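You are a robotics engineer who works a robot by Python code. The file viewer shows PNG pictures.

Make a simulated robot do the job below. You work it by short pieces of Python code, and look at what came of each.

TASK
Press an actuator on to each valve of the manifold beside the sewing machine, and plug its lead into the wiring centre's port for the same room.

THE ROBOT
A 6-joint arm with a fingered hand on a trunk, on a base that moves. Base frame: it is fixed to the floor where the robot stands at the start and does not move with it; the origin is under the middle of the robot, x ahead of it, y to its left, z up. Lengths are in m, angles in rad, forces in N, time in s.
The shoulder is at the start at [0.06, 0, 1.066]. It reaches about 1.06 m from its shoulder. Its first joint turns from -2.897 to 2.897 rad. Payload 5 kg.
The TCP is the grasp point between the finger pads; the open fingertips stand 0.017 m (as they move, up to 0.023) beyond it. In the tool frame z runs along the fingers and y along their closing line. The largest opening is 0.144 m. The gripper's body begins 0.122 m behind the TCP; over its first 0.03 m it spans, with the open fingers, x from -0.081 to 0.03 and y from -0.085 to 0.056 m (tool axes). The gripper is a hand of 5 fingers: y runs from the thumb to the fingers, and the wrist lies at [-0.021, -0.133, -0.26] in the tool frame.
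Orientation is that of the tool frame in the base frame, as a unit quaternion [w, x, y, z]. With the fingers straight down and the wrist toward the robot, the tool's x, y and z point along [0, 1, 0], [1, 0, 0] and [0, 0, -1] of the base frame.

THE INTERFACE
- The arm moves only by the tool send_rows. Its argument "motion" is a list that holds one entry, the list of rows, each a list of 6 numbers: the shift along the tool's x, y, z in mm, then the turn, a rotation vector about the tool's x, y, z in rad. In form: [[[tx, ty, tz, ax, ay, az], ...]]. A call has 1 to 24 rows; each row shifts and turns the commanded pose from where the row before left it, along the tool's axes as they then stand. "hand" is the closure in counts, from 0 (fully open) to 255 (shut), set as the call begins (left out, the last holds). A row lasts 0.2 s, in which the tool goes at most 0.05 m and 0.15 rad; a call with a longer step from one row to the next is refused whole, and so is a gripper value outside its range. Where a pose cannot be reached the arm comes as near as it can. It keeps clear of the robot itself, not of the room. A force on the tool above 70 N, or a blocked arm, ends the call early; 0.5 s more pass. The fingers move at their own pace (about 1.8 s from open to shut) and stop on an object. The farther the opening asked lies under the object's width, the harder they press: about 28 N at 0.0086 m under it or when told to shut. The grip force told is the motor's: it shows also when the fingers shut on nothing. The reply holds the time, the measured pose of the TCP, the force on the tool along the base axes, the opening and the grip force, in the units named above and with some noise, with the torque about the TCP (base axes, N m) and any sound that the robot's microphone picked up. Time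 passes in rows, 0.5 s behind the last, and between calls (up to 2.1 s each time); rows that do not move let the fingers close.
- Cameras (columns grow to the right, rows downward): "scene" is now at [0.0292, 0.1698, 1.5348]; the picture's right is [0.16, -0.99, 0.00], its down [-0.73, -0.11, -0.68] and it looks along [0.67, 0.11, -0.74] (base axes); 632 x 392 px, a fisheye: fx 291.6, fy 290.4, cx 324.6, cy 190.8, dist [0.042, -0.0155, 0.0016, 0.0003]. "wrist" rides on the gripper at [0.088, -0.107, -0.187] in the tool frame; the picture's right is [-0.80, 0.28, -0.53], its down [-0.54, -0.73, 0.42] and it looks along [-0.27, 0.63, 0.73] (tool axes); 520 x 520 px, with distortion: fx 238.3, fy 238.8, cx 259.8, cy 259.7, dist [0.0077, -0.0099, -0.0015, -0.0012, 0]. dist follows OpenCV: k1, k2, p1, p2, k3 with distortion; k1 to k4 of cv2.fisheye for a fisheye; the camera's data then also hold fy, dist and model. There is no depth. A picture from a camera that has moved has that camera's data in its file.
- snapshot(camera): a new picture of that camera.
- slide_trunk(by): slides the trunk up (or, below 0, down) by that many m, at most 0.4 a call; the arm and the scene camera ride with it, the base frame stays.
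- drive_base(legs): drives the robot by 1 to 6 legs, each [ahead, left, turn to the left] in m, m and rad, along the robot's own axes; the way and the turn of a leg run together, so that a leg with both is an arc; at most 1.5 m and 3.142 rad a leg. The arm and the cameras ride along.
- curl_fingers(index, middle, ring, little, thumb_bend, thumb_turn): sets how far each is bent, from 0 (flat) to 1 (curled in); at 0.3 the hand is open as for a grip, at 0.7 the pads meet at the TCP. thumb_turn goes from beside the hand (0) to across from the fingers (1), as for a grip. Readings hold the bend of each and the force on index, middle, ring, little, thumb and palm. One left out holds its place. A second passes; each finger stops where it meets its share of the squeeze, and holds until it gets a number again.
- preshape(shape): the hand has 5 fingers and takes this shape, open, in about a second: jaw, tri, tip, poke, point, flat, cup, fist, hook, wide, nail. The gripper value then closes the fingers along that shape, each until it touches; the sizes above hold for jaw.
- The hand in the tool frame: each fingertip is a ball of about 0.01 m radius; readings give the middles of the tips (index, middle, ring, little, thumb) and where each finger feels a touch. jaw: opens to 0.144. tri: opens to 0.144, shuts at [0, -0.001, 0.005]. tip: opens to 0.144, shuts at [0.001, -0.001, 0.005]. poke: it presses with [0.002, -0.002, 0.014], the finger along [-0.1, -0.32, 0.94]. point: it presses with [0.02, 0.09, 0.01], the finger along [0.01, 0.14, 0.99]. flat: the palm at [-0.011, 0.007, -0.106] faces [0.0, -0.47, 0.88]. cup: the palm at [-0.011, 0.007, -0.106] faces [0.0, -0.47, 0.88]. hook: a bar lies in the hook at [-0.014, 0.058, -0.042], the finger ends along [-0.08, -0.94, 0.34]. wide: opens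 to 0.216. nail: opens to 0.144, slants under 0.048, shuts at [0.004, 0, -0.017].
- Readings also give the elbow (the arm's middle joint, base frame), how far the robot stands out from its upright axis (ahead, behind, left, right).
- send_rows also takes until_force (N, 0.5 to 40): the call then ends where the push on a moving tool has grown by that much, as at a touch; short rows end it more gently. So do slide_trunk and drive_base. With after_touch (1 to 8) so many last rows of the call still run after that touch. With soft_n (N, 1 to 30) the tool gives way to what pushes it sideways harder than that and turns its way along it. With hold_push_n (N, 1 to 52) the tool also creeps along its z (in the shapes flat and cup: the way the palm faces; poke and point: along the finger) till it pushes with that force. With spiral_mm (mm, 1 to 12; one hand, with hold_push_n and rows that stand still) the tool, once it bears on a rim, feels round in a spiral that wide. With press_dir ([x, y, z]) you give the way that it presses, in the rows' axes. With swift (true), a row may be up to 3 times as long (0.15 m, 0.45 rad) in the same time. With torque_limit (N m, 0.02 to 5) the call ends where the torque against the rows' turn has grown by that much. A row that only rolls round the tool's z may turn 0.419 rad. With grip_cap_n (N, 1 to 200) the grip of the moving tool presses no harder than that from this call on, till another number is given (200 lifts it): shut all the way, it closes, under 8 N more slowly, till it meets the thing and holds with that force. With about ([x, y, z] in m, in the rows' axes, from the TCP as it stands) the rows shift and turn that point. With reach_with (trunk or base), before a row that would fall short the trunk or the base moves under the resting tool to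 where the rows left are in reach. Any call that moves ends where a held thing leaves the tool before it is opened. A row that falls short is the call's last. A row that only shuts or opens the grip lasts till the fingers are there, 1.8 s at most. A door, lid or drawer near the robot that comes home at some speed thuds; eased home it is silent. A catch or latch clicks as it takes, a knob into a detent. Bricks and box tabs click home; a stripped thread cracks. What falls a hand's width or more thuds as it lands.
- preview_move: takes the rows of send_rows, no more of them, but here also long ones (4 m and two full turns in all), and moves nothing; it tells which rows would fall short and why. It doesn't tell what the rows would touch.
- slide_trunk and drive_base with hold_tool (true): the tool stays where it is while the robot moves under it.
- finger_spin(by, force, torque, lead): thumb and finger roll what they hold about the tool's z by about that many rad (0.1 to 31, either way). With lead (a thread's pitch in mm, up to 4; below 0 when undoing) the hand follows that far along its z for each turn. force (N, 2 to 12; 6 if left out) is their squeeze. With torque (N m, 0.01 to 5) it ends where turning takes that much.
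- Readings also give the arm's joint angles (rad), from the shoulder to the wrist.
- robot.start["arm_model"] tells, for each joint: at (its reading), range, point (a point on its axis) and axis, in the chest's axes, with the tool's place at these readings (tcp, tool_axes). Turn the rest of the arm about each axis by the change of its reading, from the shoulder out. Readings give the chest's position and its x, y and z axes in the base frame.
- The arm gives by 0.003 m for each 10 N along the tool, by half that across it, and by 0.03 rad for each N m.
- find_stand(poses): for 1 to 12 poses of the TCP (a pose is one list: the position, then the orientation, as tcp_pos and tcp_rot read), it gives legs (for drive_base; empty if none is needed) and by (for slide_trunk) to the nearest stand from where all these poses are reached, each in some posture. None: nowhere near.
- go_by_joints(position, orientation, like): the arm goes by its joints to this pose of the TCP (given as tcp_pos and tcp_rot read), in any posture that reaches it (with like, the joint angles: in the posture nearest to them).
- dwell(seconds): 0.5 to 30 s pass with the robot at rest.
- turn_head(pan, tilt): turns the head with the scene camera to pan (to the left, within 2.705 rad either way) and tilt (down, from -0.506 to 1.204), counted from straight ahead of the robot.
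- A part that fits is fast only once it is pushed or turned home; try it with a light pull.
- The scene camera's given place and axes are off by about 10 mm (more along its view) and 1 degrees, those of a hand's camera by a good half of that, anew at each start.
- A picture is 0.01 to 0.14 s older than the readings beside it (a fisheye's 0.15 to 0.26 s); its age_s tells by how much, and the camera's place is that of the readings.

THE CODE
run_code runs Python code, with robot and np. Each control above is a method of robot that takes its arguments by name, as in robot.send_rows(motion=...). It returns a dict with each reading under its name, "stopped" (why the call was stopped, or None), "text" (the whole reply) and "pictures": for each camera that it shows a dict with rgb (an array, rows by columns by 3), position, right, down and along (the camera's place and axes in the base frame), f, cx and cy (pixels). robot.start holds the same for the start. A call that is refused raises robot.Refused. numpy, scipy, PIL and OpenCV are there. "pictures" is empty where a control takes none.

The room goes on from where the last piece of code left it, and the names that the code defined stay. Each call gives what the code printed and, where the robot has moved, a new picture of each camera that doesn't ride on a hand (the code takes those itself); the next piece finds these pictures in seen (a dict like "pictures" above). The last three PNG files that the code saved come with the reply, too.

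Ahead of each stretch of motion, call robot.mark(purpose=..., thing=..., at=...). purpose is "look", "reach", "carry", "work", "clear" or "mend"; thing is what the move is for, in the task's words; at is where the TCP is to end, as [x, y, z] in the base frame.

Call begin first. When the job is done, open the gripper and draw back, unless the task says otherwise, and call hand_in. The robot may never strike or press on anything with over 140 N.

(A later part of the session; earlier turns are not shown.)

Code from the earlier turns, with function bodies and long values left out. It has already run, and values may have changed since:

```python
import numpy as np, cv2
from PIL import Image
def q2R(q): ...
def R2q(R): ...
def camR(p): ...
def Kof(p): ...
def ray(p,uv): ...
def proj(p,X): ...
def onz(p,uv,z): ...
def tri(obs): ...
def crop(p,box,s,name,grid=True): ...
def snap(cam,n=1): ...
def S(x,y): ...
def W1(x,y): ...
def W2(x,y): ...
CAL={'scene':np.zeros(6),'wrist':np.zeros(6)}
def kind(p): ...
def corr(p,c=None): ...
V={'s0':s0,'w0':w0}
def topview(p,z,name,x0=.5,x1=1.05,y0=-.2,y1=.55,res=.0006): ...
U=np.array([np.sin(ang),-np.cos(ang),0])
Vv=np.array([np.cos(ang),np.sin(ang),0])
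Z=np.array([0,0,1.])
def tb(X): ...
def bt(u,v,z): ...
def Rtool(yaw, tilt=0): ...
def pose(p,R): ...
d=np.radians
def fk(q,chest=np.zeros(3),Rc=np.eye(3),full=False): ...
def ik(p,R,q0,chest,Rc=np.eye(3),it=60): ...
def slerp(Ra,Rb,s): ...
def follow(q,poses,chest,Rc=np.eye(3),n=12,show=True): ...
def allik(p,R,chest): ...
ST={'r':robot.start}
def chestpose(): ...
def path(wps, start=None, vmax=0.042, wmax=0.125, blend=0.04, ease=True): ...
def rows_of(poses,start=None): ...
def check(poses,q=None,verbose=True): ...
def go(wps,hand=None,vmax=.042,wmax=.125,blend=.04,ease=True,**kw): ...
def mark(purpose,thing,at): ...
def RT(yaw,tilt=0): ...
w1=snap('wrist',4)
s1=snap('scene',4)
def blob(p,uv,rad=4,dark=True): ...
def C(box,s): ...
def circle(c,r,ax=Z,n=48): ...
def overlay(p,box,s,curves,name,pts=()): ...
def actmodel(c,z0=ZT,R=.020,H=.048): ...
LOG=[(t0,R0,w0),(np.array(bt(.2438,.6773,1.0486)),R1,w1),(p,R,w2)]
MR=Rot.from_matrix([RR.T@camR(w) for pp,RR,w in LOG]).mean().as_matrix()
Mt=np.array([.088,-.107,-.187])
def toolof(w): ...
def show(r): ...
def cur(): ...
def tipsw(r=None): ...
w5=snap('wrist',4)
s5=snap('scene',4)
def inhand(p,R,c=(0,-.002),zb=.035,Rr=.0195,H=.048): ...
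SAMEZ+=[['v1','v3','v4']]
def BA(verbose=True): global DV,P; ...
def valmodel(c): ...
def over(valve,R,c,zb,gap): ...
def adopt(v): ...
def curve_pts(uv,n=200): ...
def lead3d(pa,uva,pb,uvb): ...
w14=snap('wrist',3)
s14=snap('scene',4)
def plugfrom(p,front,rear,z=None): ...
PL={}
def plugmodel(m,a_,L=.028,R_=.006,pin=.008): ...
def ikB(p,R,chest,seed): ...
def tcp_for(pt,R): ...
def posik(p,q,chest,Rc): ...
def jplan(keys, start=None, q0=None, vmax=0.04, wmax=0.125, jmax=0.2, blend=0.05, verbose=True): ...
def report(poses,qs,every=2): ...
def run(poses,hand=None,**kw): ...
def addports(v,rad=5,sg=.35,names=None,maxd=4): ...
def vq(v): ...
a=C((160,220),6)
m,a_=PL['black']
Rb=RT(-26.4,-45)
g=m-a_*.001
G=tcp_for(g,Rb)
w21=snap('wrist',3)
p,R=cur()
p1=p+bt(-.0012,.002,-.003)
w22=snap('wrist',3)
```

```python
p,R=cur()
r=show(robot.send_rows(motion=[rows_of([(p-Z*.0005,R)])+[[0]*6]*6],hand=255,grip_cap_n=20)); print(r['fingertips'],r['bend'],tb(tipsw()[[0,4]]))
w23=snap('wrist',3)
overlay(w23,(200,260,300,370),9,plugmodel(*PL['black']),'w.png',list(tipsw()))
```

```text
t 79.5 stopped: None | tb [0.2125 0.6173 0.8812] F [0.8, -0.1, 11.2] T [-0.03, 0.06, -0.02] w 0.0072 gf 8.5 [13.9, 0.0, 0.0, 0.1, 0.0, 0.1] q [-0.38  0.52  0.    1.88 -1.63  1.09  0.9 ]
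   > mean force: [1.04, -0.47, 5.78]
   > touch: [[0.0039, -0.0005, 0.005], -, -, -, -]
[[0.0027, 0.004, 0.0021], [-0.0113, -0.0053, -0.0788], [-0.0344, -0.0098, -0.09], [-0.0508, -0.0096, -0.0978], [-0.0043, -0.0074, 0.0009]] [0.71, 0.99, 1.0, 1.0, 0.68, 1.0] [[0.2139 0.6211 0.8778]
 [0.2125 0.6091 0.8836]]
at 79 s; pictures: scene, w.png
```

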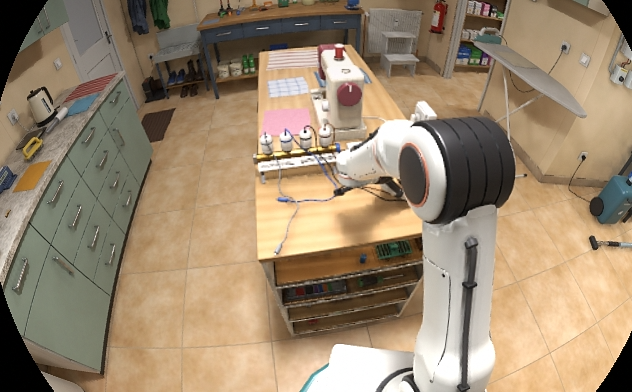

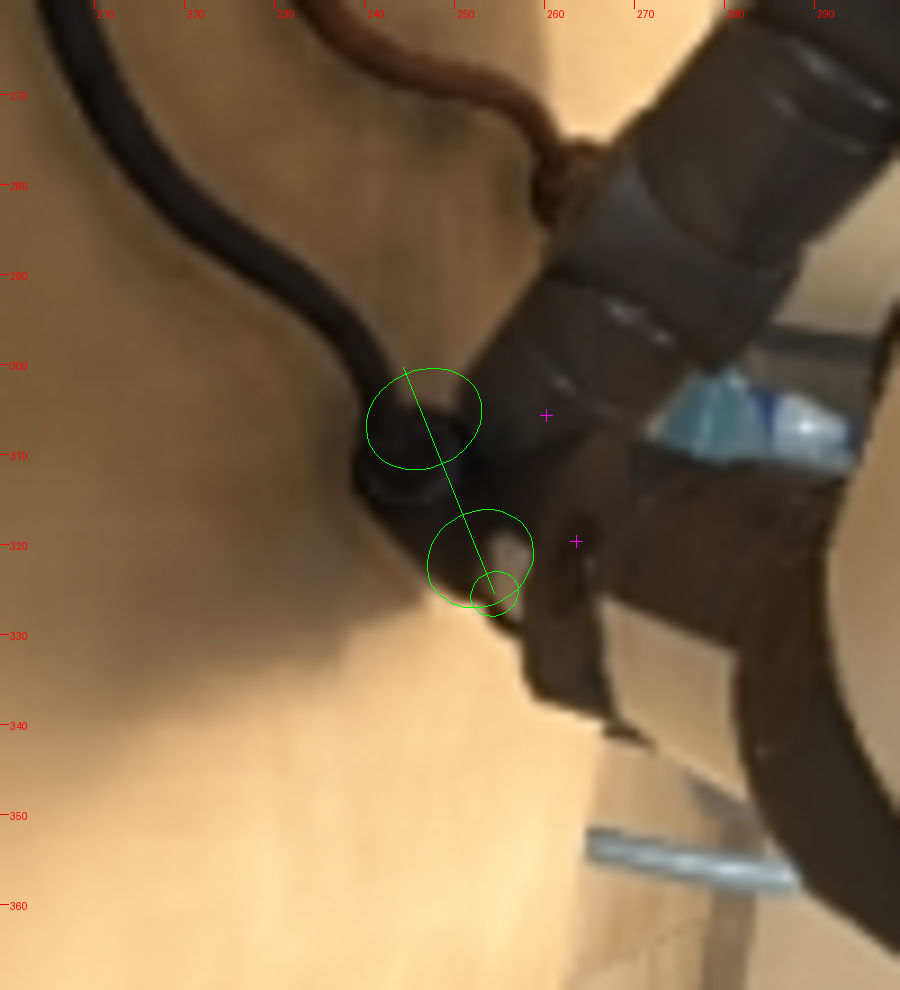

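```python
p,R=cur()
mark('mend','plug of the black lead',p+Z*.03)
r=go([(p+Z*.03,Rb)],hand=205,vmax=.012)
r=show(robot.preshape(shape='nail')); print(r['fingertips'],r['bend'])
r=show(robot.send_rows(motion=[[[0]*6]],hand=212)); print(r['fingertips'],r['bend'])
w24=snap('wrist',4); s24=snap('scene',4)
overlay(w24,(190,250,310,380),8,plugmodel(*PL['black'])+plugmodel(*PL['brown']),'w.png',list(tipsw())); crop(s24,(350,140,450,230),9,'a.png')
```

```text
t 81.0 stopped: None | tb [0.2141 0.6169 0.9074] F [-0.1, 0.3, 0.2] T [-0.01, 0.01, -0.02] w 0.0281 gf 0.1 [0.0, 0.0, 0.0, 0.1, 0.0, 0.0] q [-0.38  0.46  0.    1.88 -1.59  1.11  0.83]
   err mm [ 0.1 -1.7 -3.9] rad [ 0.004 -0.002 -0.   ]
t 81.9 stopped: None | tb [0.2141 0.617  0.9073] F [0.1, 0.5, 0.0] T [0.01, 0.0, 0.03] w 0.1351 gf 0.0 [0.0, 0.0, 0.1, 0.0, 0.0, 0.0] q [-0.38  0.47  0.    1.88 -1.59  1.11  0.83]
[[0.0001, 0.0776, 0.0048], [-0.0119, -0.0058, -0.0667], [-0.0348, -0.0099, -0.0791], [-0.0508, -0.0118, -0.0881], [0.0, -0.0802, 0.0032]] [0.31, 0.93, 0.95, 0.96, 0.33, 0.98]
t 84.7 stopped: None | tb [0.2141 0.617  0.9073] F [-0.2, 0.3, -0.2] T [-0.01, 0.04, -0.03] w 0.0239 gf 0.1 [0.0, 0.1, 0.1, 0.0, 0.0, 0.0] q [-0.38  0.47  0.    1.88 -1.59  1.11  0.83]
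   > mean force: [0.0, -0.03, -0.01]
[[0.0041, 0.0223, -0.0159], [-0.0132, -0.0056, -0.067], [-0.0348, -0.0099, -0.0791], [-0.0526, -0.011, -0.0872], [0.0029, -0.0246, -0.018]] [0.72, 0.93, 0.95, 0.96, 0.48, 1.0]
at 85 s; pictures: scene, w.png, a.png
```

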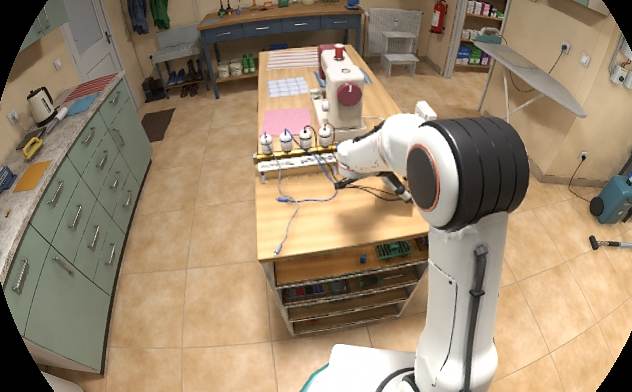

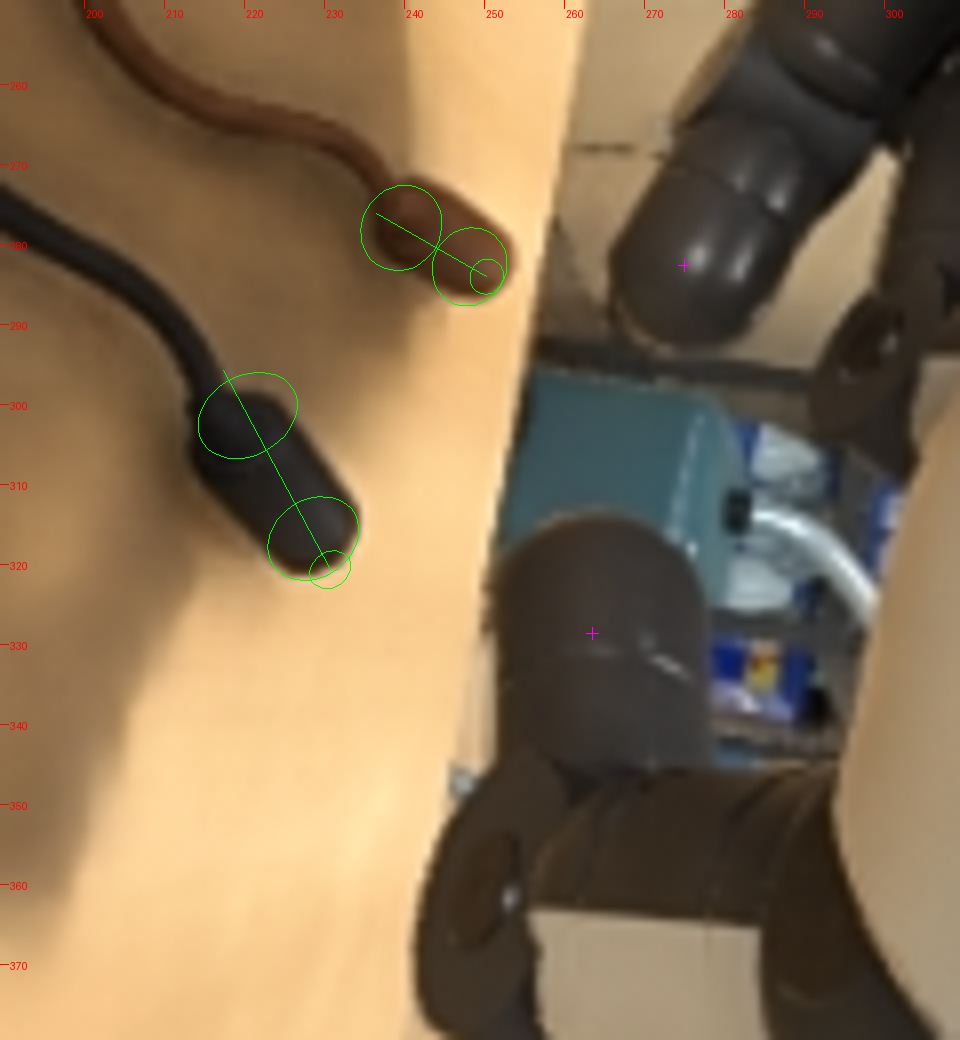

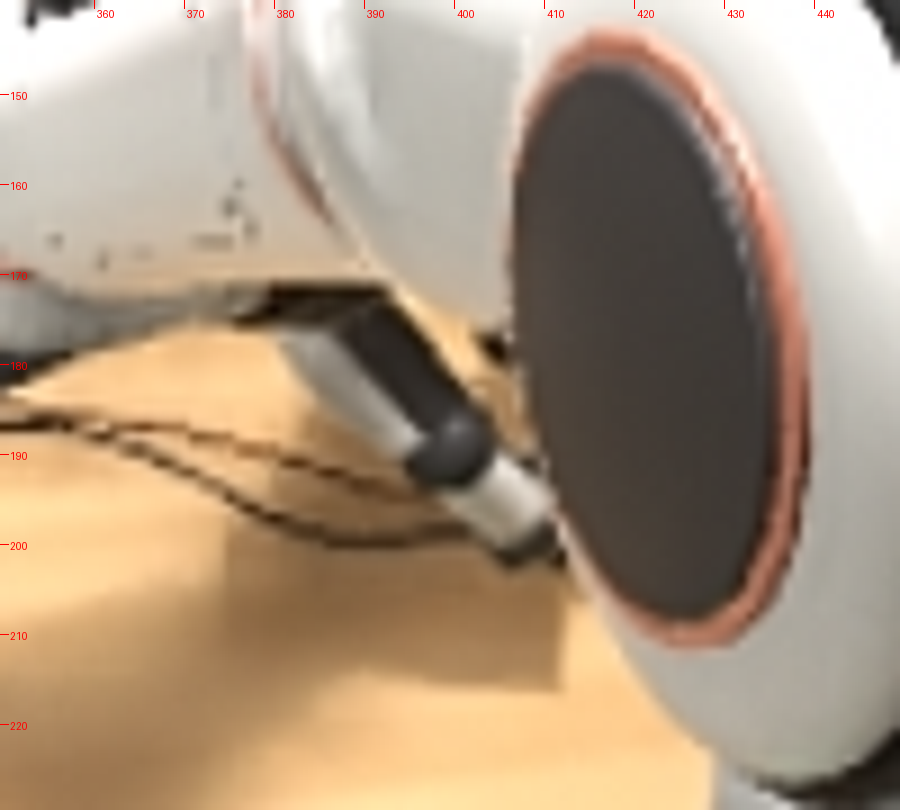

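```python
def toolgrid(s,w,box,sc,name,pts):
    p_,R_=toolof(w); overlay(s,box,sc,[],name,[p_+R_@np.array(x) for x in pts])
pts=[[-.035,-.01,-.078],[-.052,-.012,-.088],[-.039,.025,-.058],[-.06,.02,-.068]]
toolgrid(s1,w1,(410,95,475,160),14,'a.png',pts); toolgrid(s14,w14,(415,160,480,225),14,'w.png',pts); toolgrid(s5,w5,(255,80,320,145),14,'w2.png',pts)
```

```text
at 85 s; pictures: a.png, w.png, w2.png
```

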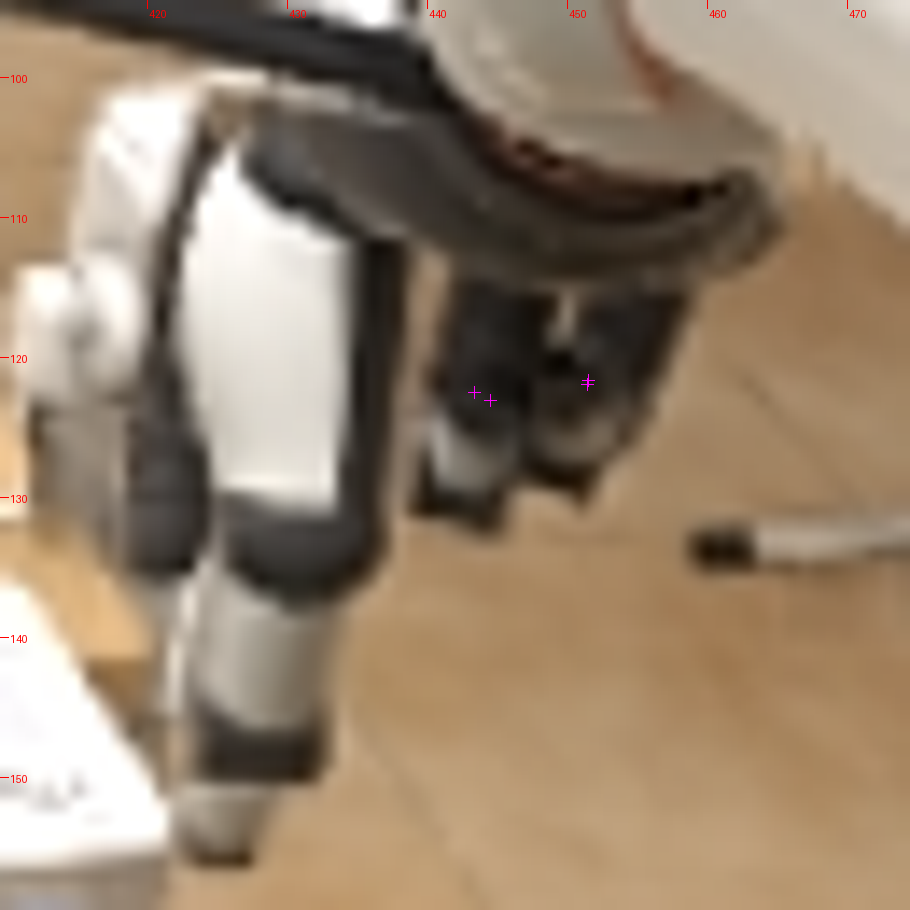

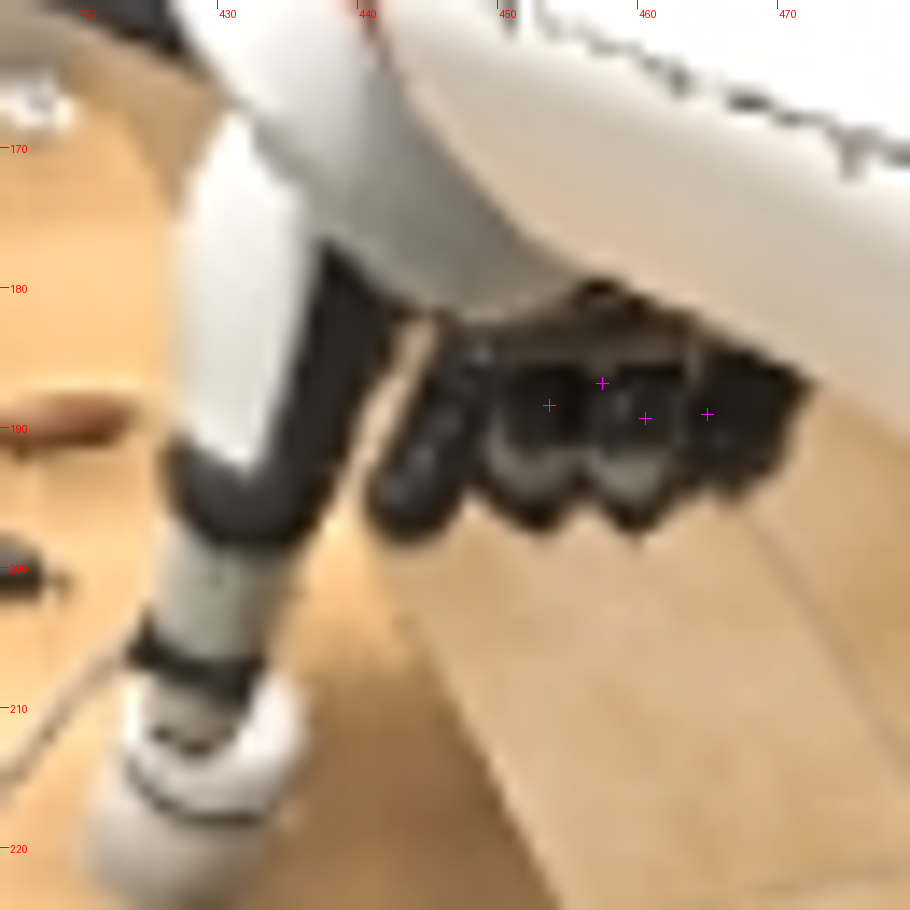

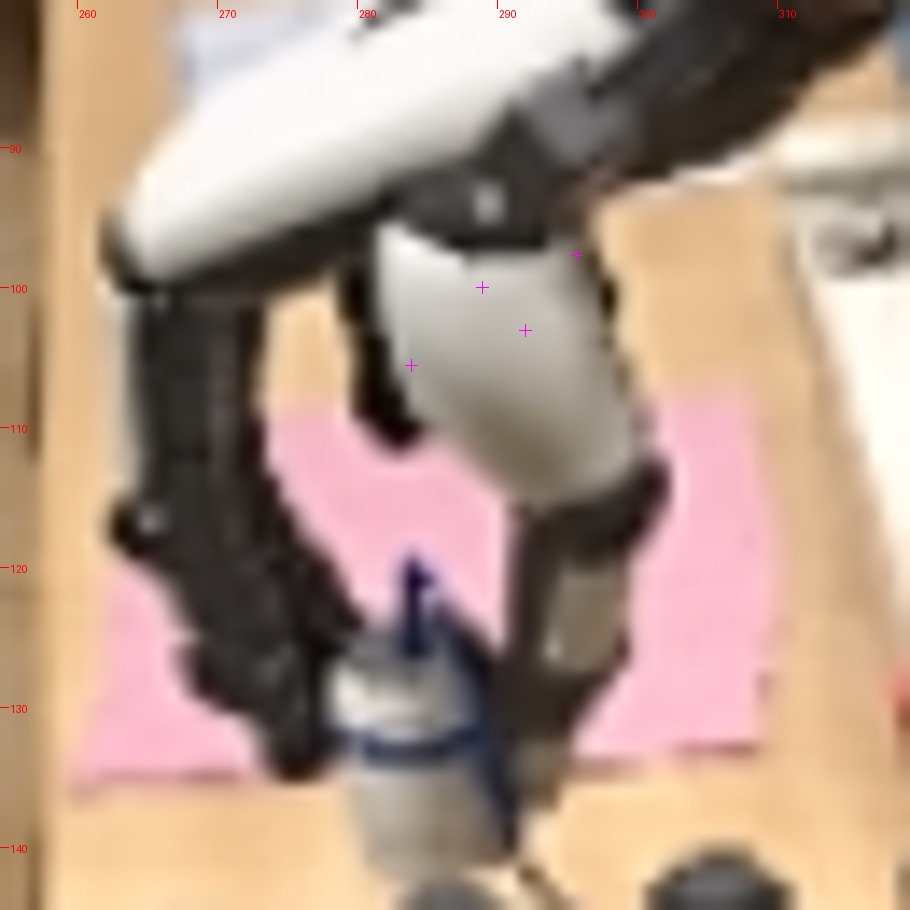

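```python
p,R=cur(); q_=corr(w24)
dd=R.T@ray(q_,(249.5,358)); o=R.T@(q_['position']-p); print('thumb joint',o+dd*(.0145-o[0])/dd[0])
m,a_=plugfrom(w24,(227.2,316.8),(217.5,304.3),.868)
overlay(w24,(200,280,260,340),12,plugmodel(m,a_),'w.png')
TH=53
for yw in(-20,):
    Rb=RT(yw,-TH); q_=check(path([(bt(.217,.61,.865),Rb)]))
    for yi in(-20,-30):
        Ri=RT(yi,90-TH); p2,q2=jplan([(bt(.21,.61,.94),None),(bt(.13,.70,1.02),None),(bt(.10,.80,1.0),None),(bt(.08,.83,.92),Ri,[1.2,.7,-1.0])],start=(bt(.217,.61,.865),Rb),q0=q_)
```

```text
thumb joint [ 0.0145     -0.0554611  -0.03317761]
mid [0.2131 0.6103 0.868 ] len 0.0278 dir [ 0.9409 -0.3386  0.    ] yaw 160.2
rows 3 ik err 0.0000 jump 0.11 [-0.41  0.56  0.    1.95 -1.82  1.14  0.94]
  key 3 [-0.05  0.69  1.49  1.06  0.58 -0.84] e0.0001
  rows 17 limits ok qmin [-0.41  0.32  1.44 -1.82  0.58 -0.84] qmax [-0.05  0.69  1.95  1.06  1.14  0.94]
  key 3 [-0.1   0.62  1.6   1.21  0.36 -0.75] e0.0001
  rows 18 limits ok qmin [-0.41  0.28  1.56 -1.82  0.36 -0.75] qmax [-0.07  0.62  1.95  1.21  1.14  0.94]
at 85 s; pictures: w.png
```

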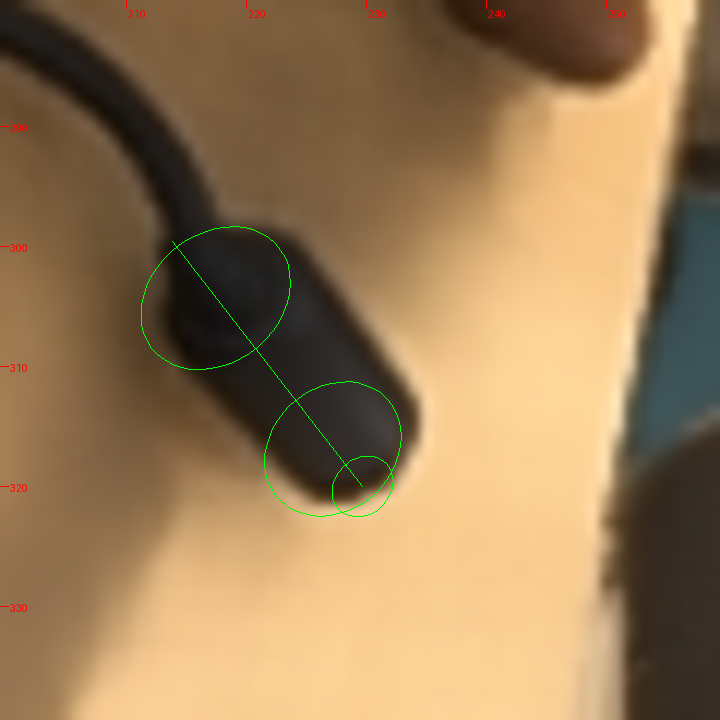

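```python
PL['black']=(m,a_); PINCH=np.array([.0035,-.001,-.017])
Rb=RT(-19.8,-TH); g=m-a_*.001; g[2]=.8715; G=tcp_for(g,Rb)
mark('mend','plug of the black lead',G)
ST['w']=dict(w24,position=w24['position']+bt(-.0003,-.0006,-.0008))
r=go([(G+Z*.022,Rb),(G+Z*.007,Rb)],vmax=.022,blend=.015)
w25=snap('wrist',3)
overlay(w25,(210,260,310,370),9,plugmodel(*PL['black'])+plugmodel(*PL['brown']),'w.png',list(tipsw()))
print(tb(tipsw()[[0,4]]),tb(g),tb(LOG[-1][0]))
```

```text
t 86.1 stopped: None | tb [0.227  0.6056 0.8695] F [0.3, -0.4, -0.4] T [-0.03, 0.01, -0.02] w 0.0244 gf 0.0 [0.1, 0.0, 0.0, 0.1, 0.1, 0.0] q [-0.39  0.54  0.    1.96 -1.83  1.13  0.94]
   err mm [-0.7 -0.  -1.5] rad [-0.004  0.007 -0.   ]
[[0.2207 0.6324 0.8758]
 [0.2042 0.5882 0.8766]] [0.2121 0.6106 0.8715] [0.2267 0.6079 0.8688]
at 86 s; pictures: scene, w.png
```

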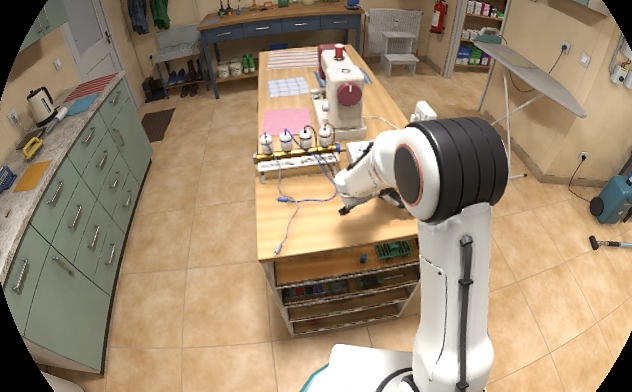

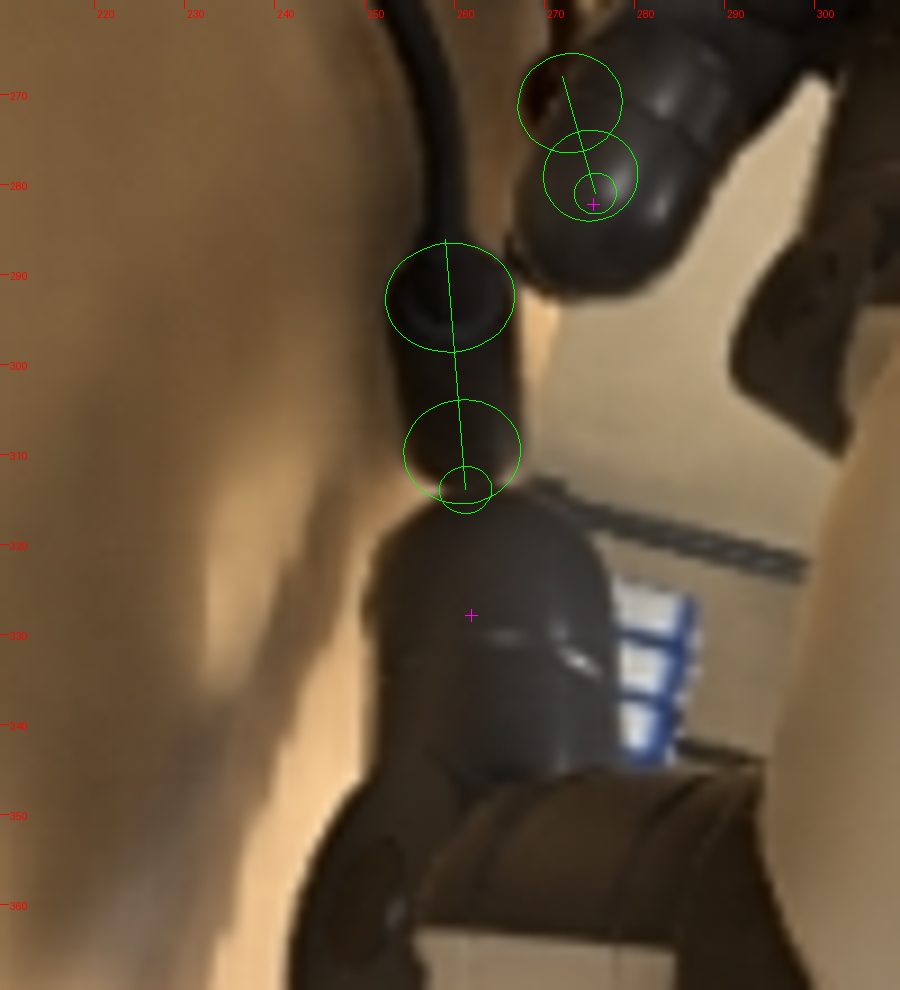

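```python
p,R=cur()
r=show(robot.send_rows(motion=[rows_of([(p-Z*.0015*(i+1),R) for i in range(8)])],until_force=2.5)); print(r['fingertips'],tb(tipsw()[[0,4]]))
```

```text
t 87.8 stopped: stopped in row 6: the force on the tool changed by as much as was asked; the commanded pose now lies on the row's line, as far along as the tool got | tb [0.2284 0.6066 0.8652] F [-0.7, 0.2, 1.5] T [0.04, 0.0, 0.0] w 0.0249 gf 0.1 [0.0, 0.0, 0.0, 0.0, 1.0, 0.1] q [-0.39  0.55  0.    1.96 -1.84  1.12  0.95]
   > touch: [-, -, -, -, [0.0105, -0.0165, -0.007]]
   > stopped in row 6: the force on the tool changed by as much as was asked; the commanded pose now lies on the row's line, as far along as the tool got
[[0.0039, 0.023, -0.0159], [-0.0118, -0.006, -0.0663], [-0.034, -0.0099, -0.0774], [-0.0519, -0.0115, -0.0882], [0.0029, -0.0237, -0.0176]] [[0.222  0.6334 0.8715]
 [0.2055 0.5897 0.8736]]
at 88 s; pictures: scene
```

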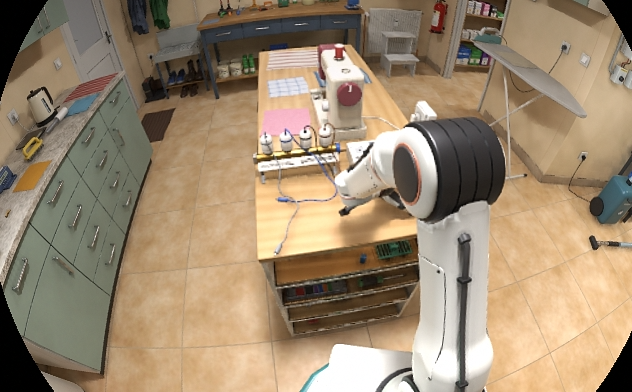

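```python
p,R=cur(); dn=[float(x) for x in R.T@(-Z)]
sh=-a_*.004-R[:,1]*.0008
r=show(robot.send_rows(motion=[rows_of([(p+sh,R)])+[[0]*6]*9],hand=255,grip_cap_n=5,hold_push_n=2,press_dir=dn)); print(r['fingertips'],r['bend'],tb(tipsw()[[0,4]]))
w26=snap('wrist',3)
overlay(w26,(210,260,310,370),9,plugmodel(*PL['black']),'w.png',list(tipsw()))
```

```text
t 90.3 stopped: None | tb [0.2238 0.6076 0.8645] F [0.9, 0.4, 3.2] T [0.03, -0.01, 0.0] w 0.0041 gf 5.3 [6.1, 0.1, 0.0, 0.0, 5.9, 0.1] q [-0.4   0.55  0.    1.96 -1.83  1.13  0.94]
   > mean force: [0.65, -0.14, 1.83]
   > touch: [[0.006, 0.0041, -0.0128], -, -, -, [0.0056, -0.008, -0.0129]]
[[0.0057, 0.0122, -0.015], [-0.0123, -0.0047, -0.0784], [-0.0358, -0.0075, -0.0883], [-0.0519, -0.0089, -0.0972], [0.0033, -0.0166, -0.0166]] [0.74, 0.98, 1.0, 1.0, 0.53, 1.0] [[0.2134 0.6243 0.8689]
 [0.2038 0.5972 0.872 ]]
at 90 s; pictures: scene, w.png
```

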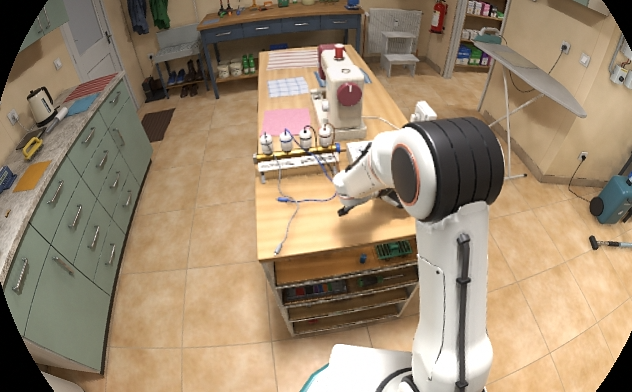

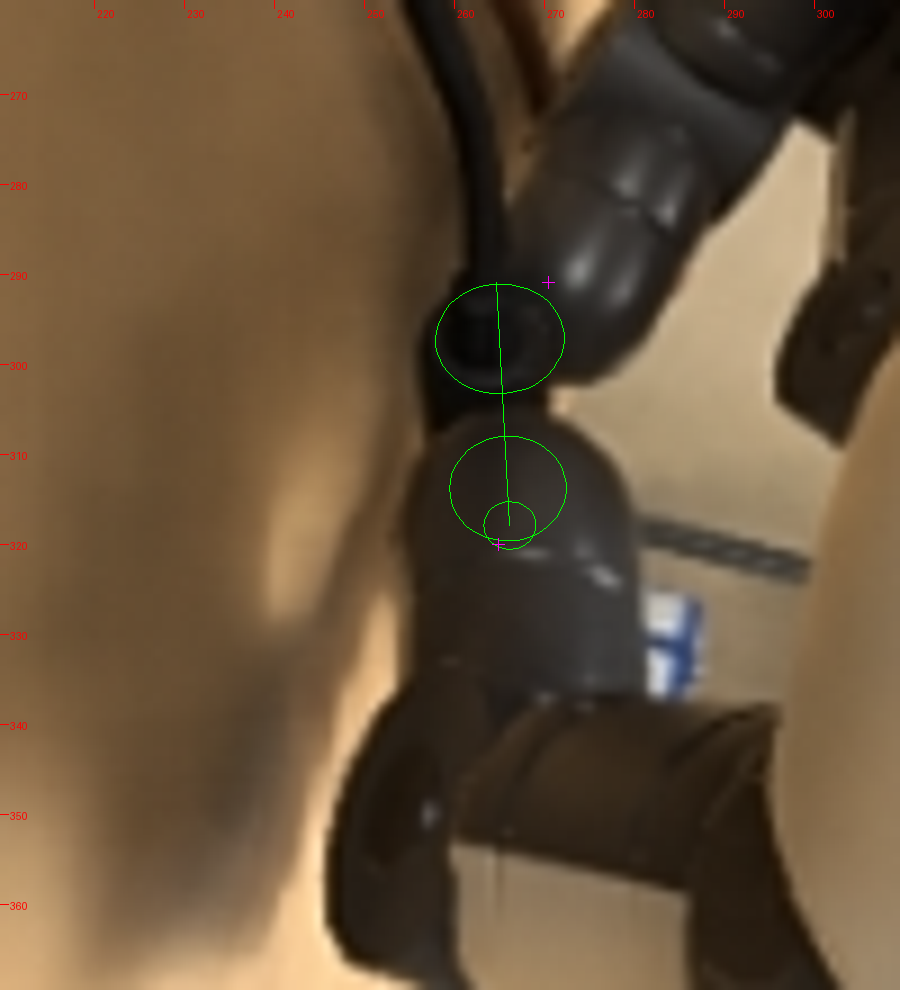

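```python
p,R=cur()
mark('carry','plug of the black lead to the BATH port',bt(.08,.83,.92))
r=show(robot.send_rows(motion=[rows_of([(p+Z*.008*(i+1),R) for i in range(5)])])); print(r['fingertips'],r['bend'])
w27=snap('wrist',6); p2,R2=cur()
def toolview(w):
    # the camera's data in the tool frame
    q=dict(w); q['position']=Mt.copy(); q['right'],q['down'],q['along']=MR.T; return q
def gam(w,g=.5): q=dict(w); q['rgb']=(255*(w['rgb']/255.)**g).astype(np.uint8); return q
AT=np.array([-np.cos(d(TH)),0,np.sin(d(TH))]); MT=np.array([.0058,-.002,-.0128])+AT*.002
overlay(gam(toolview(w27)),(230,260,300,340),12,plugmodel(MT,AT),'w.png',np.array(r['fingertips'])[[0,4]])
```

```text
t 91.8 stopped: None | tb [0.2239 0.6066 0.9052] F [-0.3, 0.3, -0.9] T [0.0, -0.03, 0.02] w 0.0035 gf 2.7 [3.6, 0.0, 0.0, 0.1, 3.4, 0.1] q [-0.4   0.47  0.    1.96 -1.78  1.14  0.84]
   > touch: [[0.0061, 0.0045, -0.0128], -, -, -, [0.0057, -0.0072, -0.0135]]
[[0.0037, 0.0113, -0.0152], [-0.0121, -0.0053, -0.0758], [-0.0349, -0.0082, -0.0878], [-0.0518, -0.0099, -0.0944], [0.0033, -0.0166, -0.0166]] [0.74, 0.97, 0.99, 1.0, 0.53, 1.0]
at 92 s; pictures: scene, w.png
```

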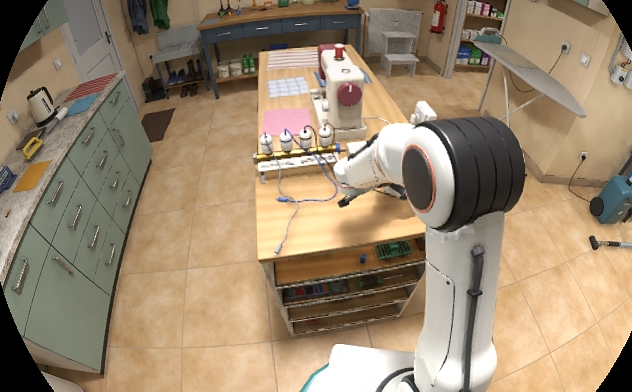

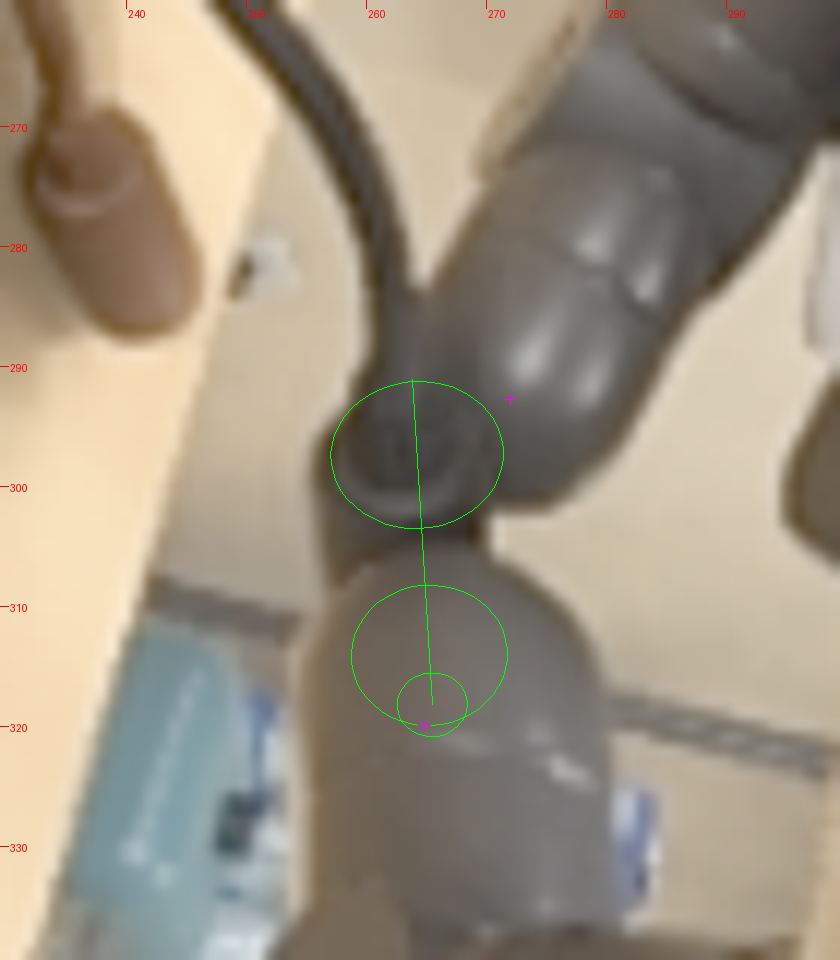

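```python
r=show(robot.send_rows(motion=[[[0]*6]*5],hand=255,grip_cap_n=11)); print(r['fingertips'],r['bend'])
w28=snap('wrist',6)
overlay(gam(toolview(w28)),(230,260,300,340),12,plugmodel(MT,AT),'w.png',np.array(r['fingertips'])[[0,4]])
```

```text
t 92.9 stopped: None | tb [0.2243 0.6067 0.9052] F [0.4, -0.1, -0.9] T [0.01, -0.02, 0.0] w 0.0046 gf 4.8 [5.2, 0.1, 0.1, 0.1, 5.2, 0.1] q [-0.4   0.47  0.    1.96 -1.78  1.14  0.84]
   > mean force: [-0.23, 0.11, -0.17]
   > touch: [[0.0067, 0.0037, -0.0126], -, -, -, [0.0062, -0.0079, -0.014]]
[[0.0056, 0.0118, -0.0149], [-0.0122, -0.0044, -0.0805], [-0.0345, -0.0074, -0.0907], [-0.0523, -0.0083, -0.0979], [0.0027, -0.0153, -0.0172]] [0.74, 0.99, 1.0, 1.0, 0.53, 1.0]
at 93 s; pictures: scene, w.png
```

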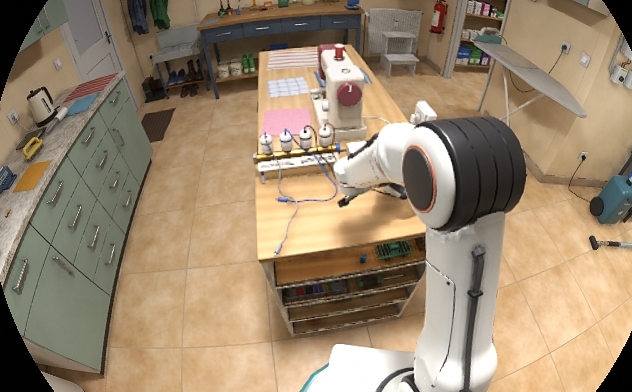

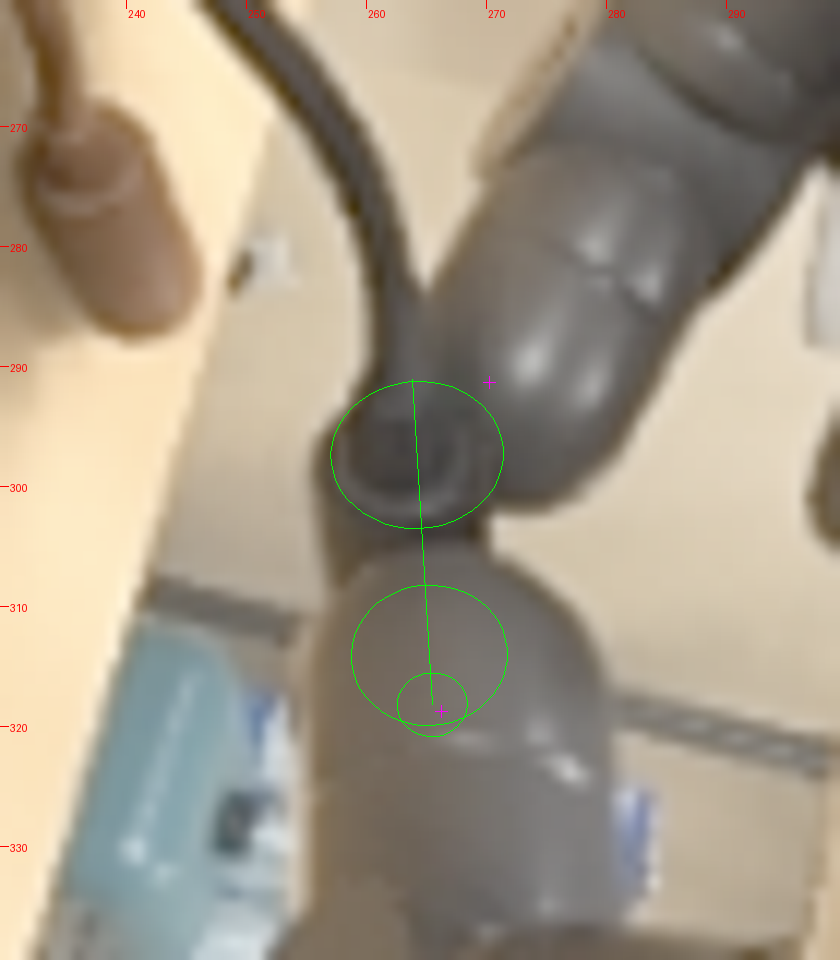

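```python
NT=np.array([np.sin(d(TH)),0,np.cos(d(TH))]); MT=np.array([.0058,-.002,-.0128])+AT*.002+NT*.0012
PIN=MT+AT*.022
Ri=RT(-22,90-TH); T=P['pBATH']+Z*.016-Ri@PIN
poses,qs=jplan([(bt(.21,.635,.96),None),(bt(.13,.73,1.0),None),(T+Z*.035,None),(T,Ri,[1.1,.6,-.85])],vmax=.03,wmax=.11,blend=.04); report(poses,qs,4)
r=run(poses); print(r['fingertips'])
w29=snap('wrist',5); s29=snap('scene',6); p,R=cur()
overlay(w29,(0,0,520,520),2,plugmodel(p+R@MT,R@AT),'w2.png',[P[n] for n in SAMEZ[0]])
overlay(gam(toolview(w29)),(230,260,300,340),12,plugmodel(MT,AT),'w.png',np.array(r['fingertips'])[[0,4]]); overlay(s29,(310,100,420,200),9,[],'a.png',[p+R@PIN,P['pBATH']])
```

```text
key 3 [-0.04  0.64  1.5   1.01  0.57 -0.76] e0.0000
  rows 18 limits ok qmin [-0.39  0.38  1.43 -1.78  0.57 -0.76] qmax [-0.04  0.64  1.96  1.01  1.14  0.84]
    0 [0.223 0.61  0.912] x [-0.59  0.22 -0.78] z [ 0.72 -0.29 -0.63] minz 0.902 maxv 0.699 [-1.72  1.12  0.81]
    4 [0.202 0.644 0.964] x [-0.79  0.36 -0.5 ] z [ 0.41 -0.3  -0.86] minz 0.951 maxv 0.737 [-1.15  1.01  0.48]
    8 [0.156 0.7   0.987] x [-0.92  0.37 -0.11] z [ 0.04 -0.18 -0.98] minz 0.969 maxv 0.782 [-0.51  0.88  0.11]
    12 [0.114 0.77  0.991] x [-0.9  0.3  0.3] z [-0.31  0.01 -0.95] minz 0.977 maxv 0.856 [ 0.2   0.73 -0.29]
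    16 [0.092 0.826 0.952] x [-0.76  0.29  0.58] z [-0.54  0.21 -0.81] minz 0.940 maxv 0.911 [ 0.93  0.59 -0.71]
    17 [0.092 0.826 0.943] x [-0.74  0.3   0.6 ] z [-0.56  0.23 -0.8 ] minz 0.931 maxv 0.910 [ 1.01  0.57 -0.76]
t 97.6 stopped: None | tb [0.0908 0.825  0.9437] F [-1.2, 0.9, -0.3] T [0.01, 0.02, 0.01] w 0.0033 gf 5.2 [4.8, 0.0, 0.1, 0.0, 5.1, 0.0] q [-0.04  0.63  0.    1.51  1.    0.56 -0.75]
   > touch: [[0.0062, 0.0037, -0.0132], -, -, -, [0.0059, -0.0074, -0.0129]]
   err mm [-0.9  0.4  0.4] rad [-0.004  0.    -0.003]
[[0.0049, 0.0113, -0.0154], [-0.0116, -0.0055, -0.0822], [-0.0347, -0.0055, -0.0921], [-0.0517, -0.0093, -0.0985], [0.0031, -0.0164, -0.0166]]
at 98 s; pictures: scene, w2.png, w.png, a.png
```

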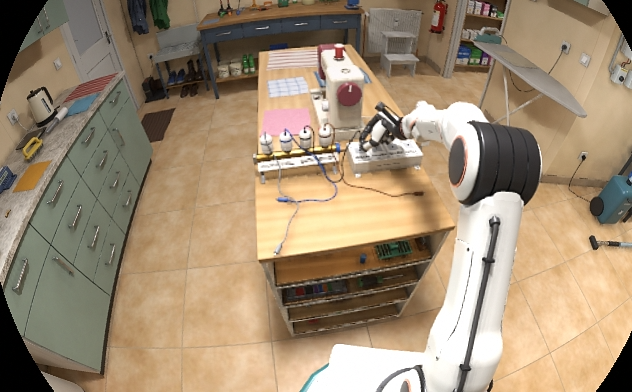

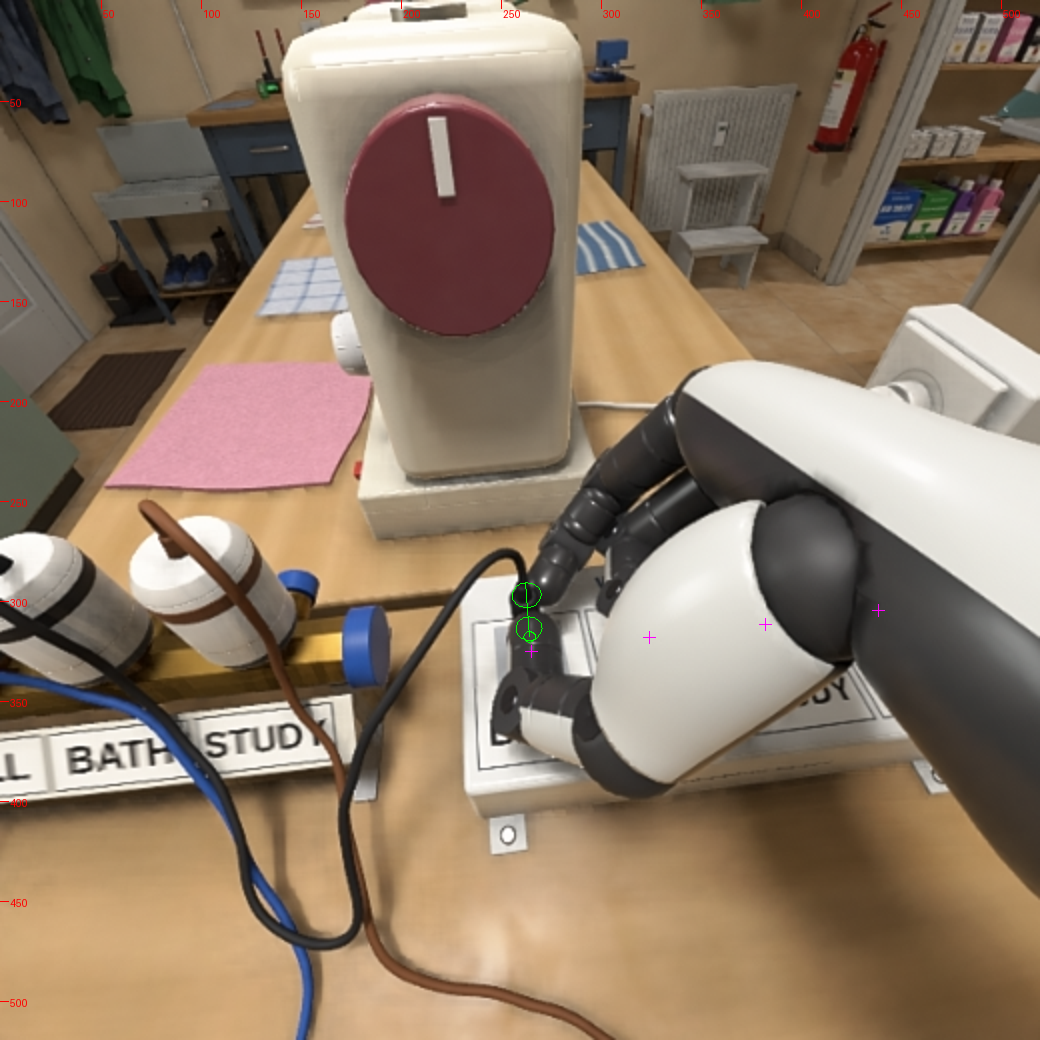

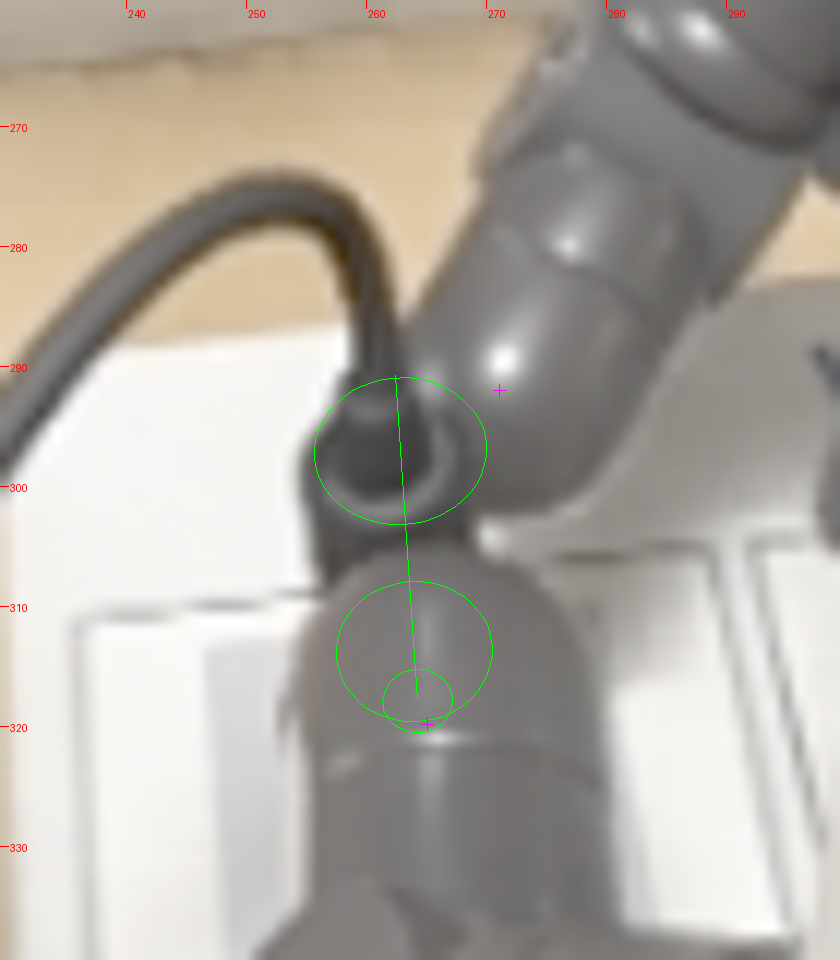

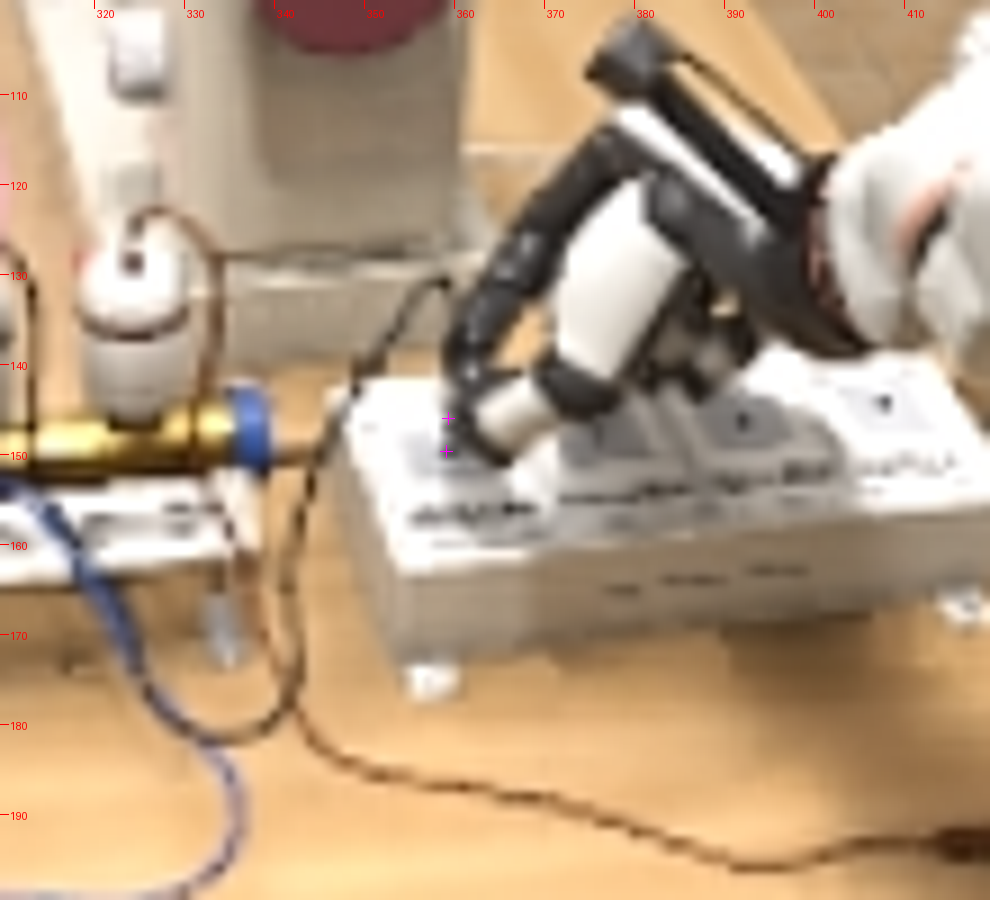

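```python
ZP=P['pBATH'][2]
def ortho(q,rgb,u0,u1,v0,v1,z=None,res=.00025):
    us=np.arange(u0,u1,res); vs=np.arange(v1,v0,-res); UU,VV=np.meshgrid(us,vs)
    X=UU.reshape(-1,1)*U+VV.reshape(-1,1)*Vv+Z*(z or ZP)
    uv=proj(q,X).reshape(*UU.shape,2).astype(np.float32)
    return cv2.remap(rgb,uv[...,0],uv[...,1],cv2.INTER_CUBIC)
BOXW=(.05,.31,.76,.88)
REF=ortho(vq('w1'),w1['rgb'],*BOXW); CU=ortho(corr(w29),w29['rgb'],*BOXW)
Image.fromarray(np.r_[REF,CU]).save('a.png')
def dark(im):
    g=im.astype(np.float32).mean(2); return np.clip(cv2.GaussianBlur(cv2.morphologyEx(g,cv2.MORPH_CLOSE,np.ones((15,15)))/(g+1)-1,(0,0),2),0,.5)
def match(w,wins,res=.00025,m=20):
    CU=ortho(corr(w),w['rgb'],*BOXW); A_=dark(REF);B_=dark(CU); out=[]
    for u0,u1,v0,v1 in wins:
        c0,c1=int((u0-BOXW[0])/res),int((u1-BOXW[0])/res); r0,r1=int((BOXW[3]-v1)/res),int((BOXW[3]-v0)/res)
        s=cv2.matchTemplate(A_[r0-m:r1+m,c0-m:c1+m],B_[r0:r1,c0:c1],cv2.TM_CCOEFF_NORMED); _,mx,_,(x,y)=cv2.minMaxLoc(s)
        o=np.array([(x-m)*res,-(y-m)*res]); out.append(o); print((u0,u1,v0,v1),'true-minus-seen mm',(o*1000).round(2),round(mx,2))
    return np.array(out)
```

```text
at 98 s; pictures: a.png
```

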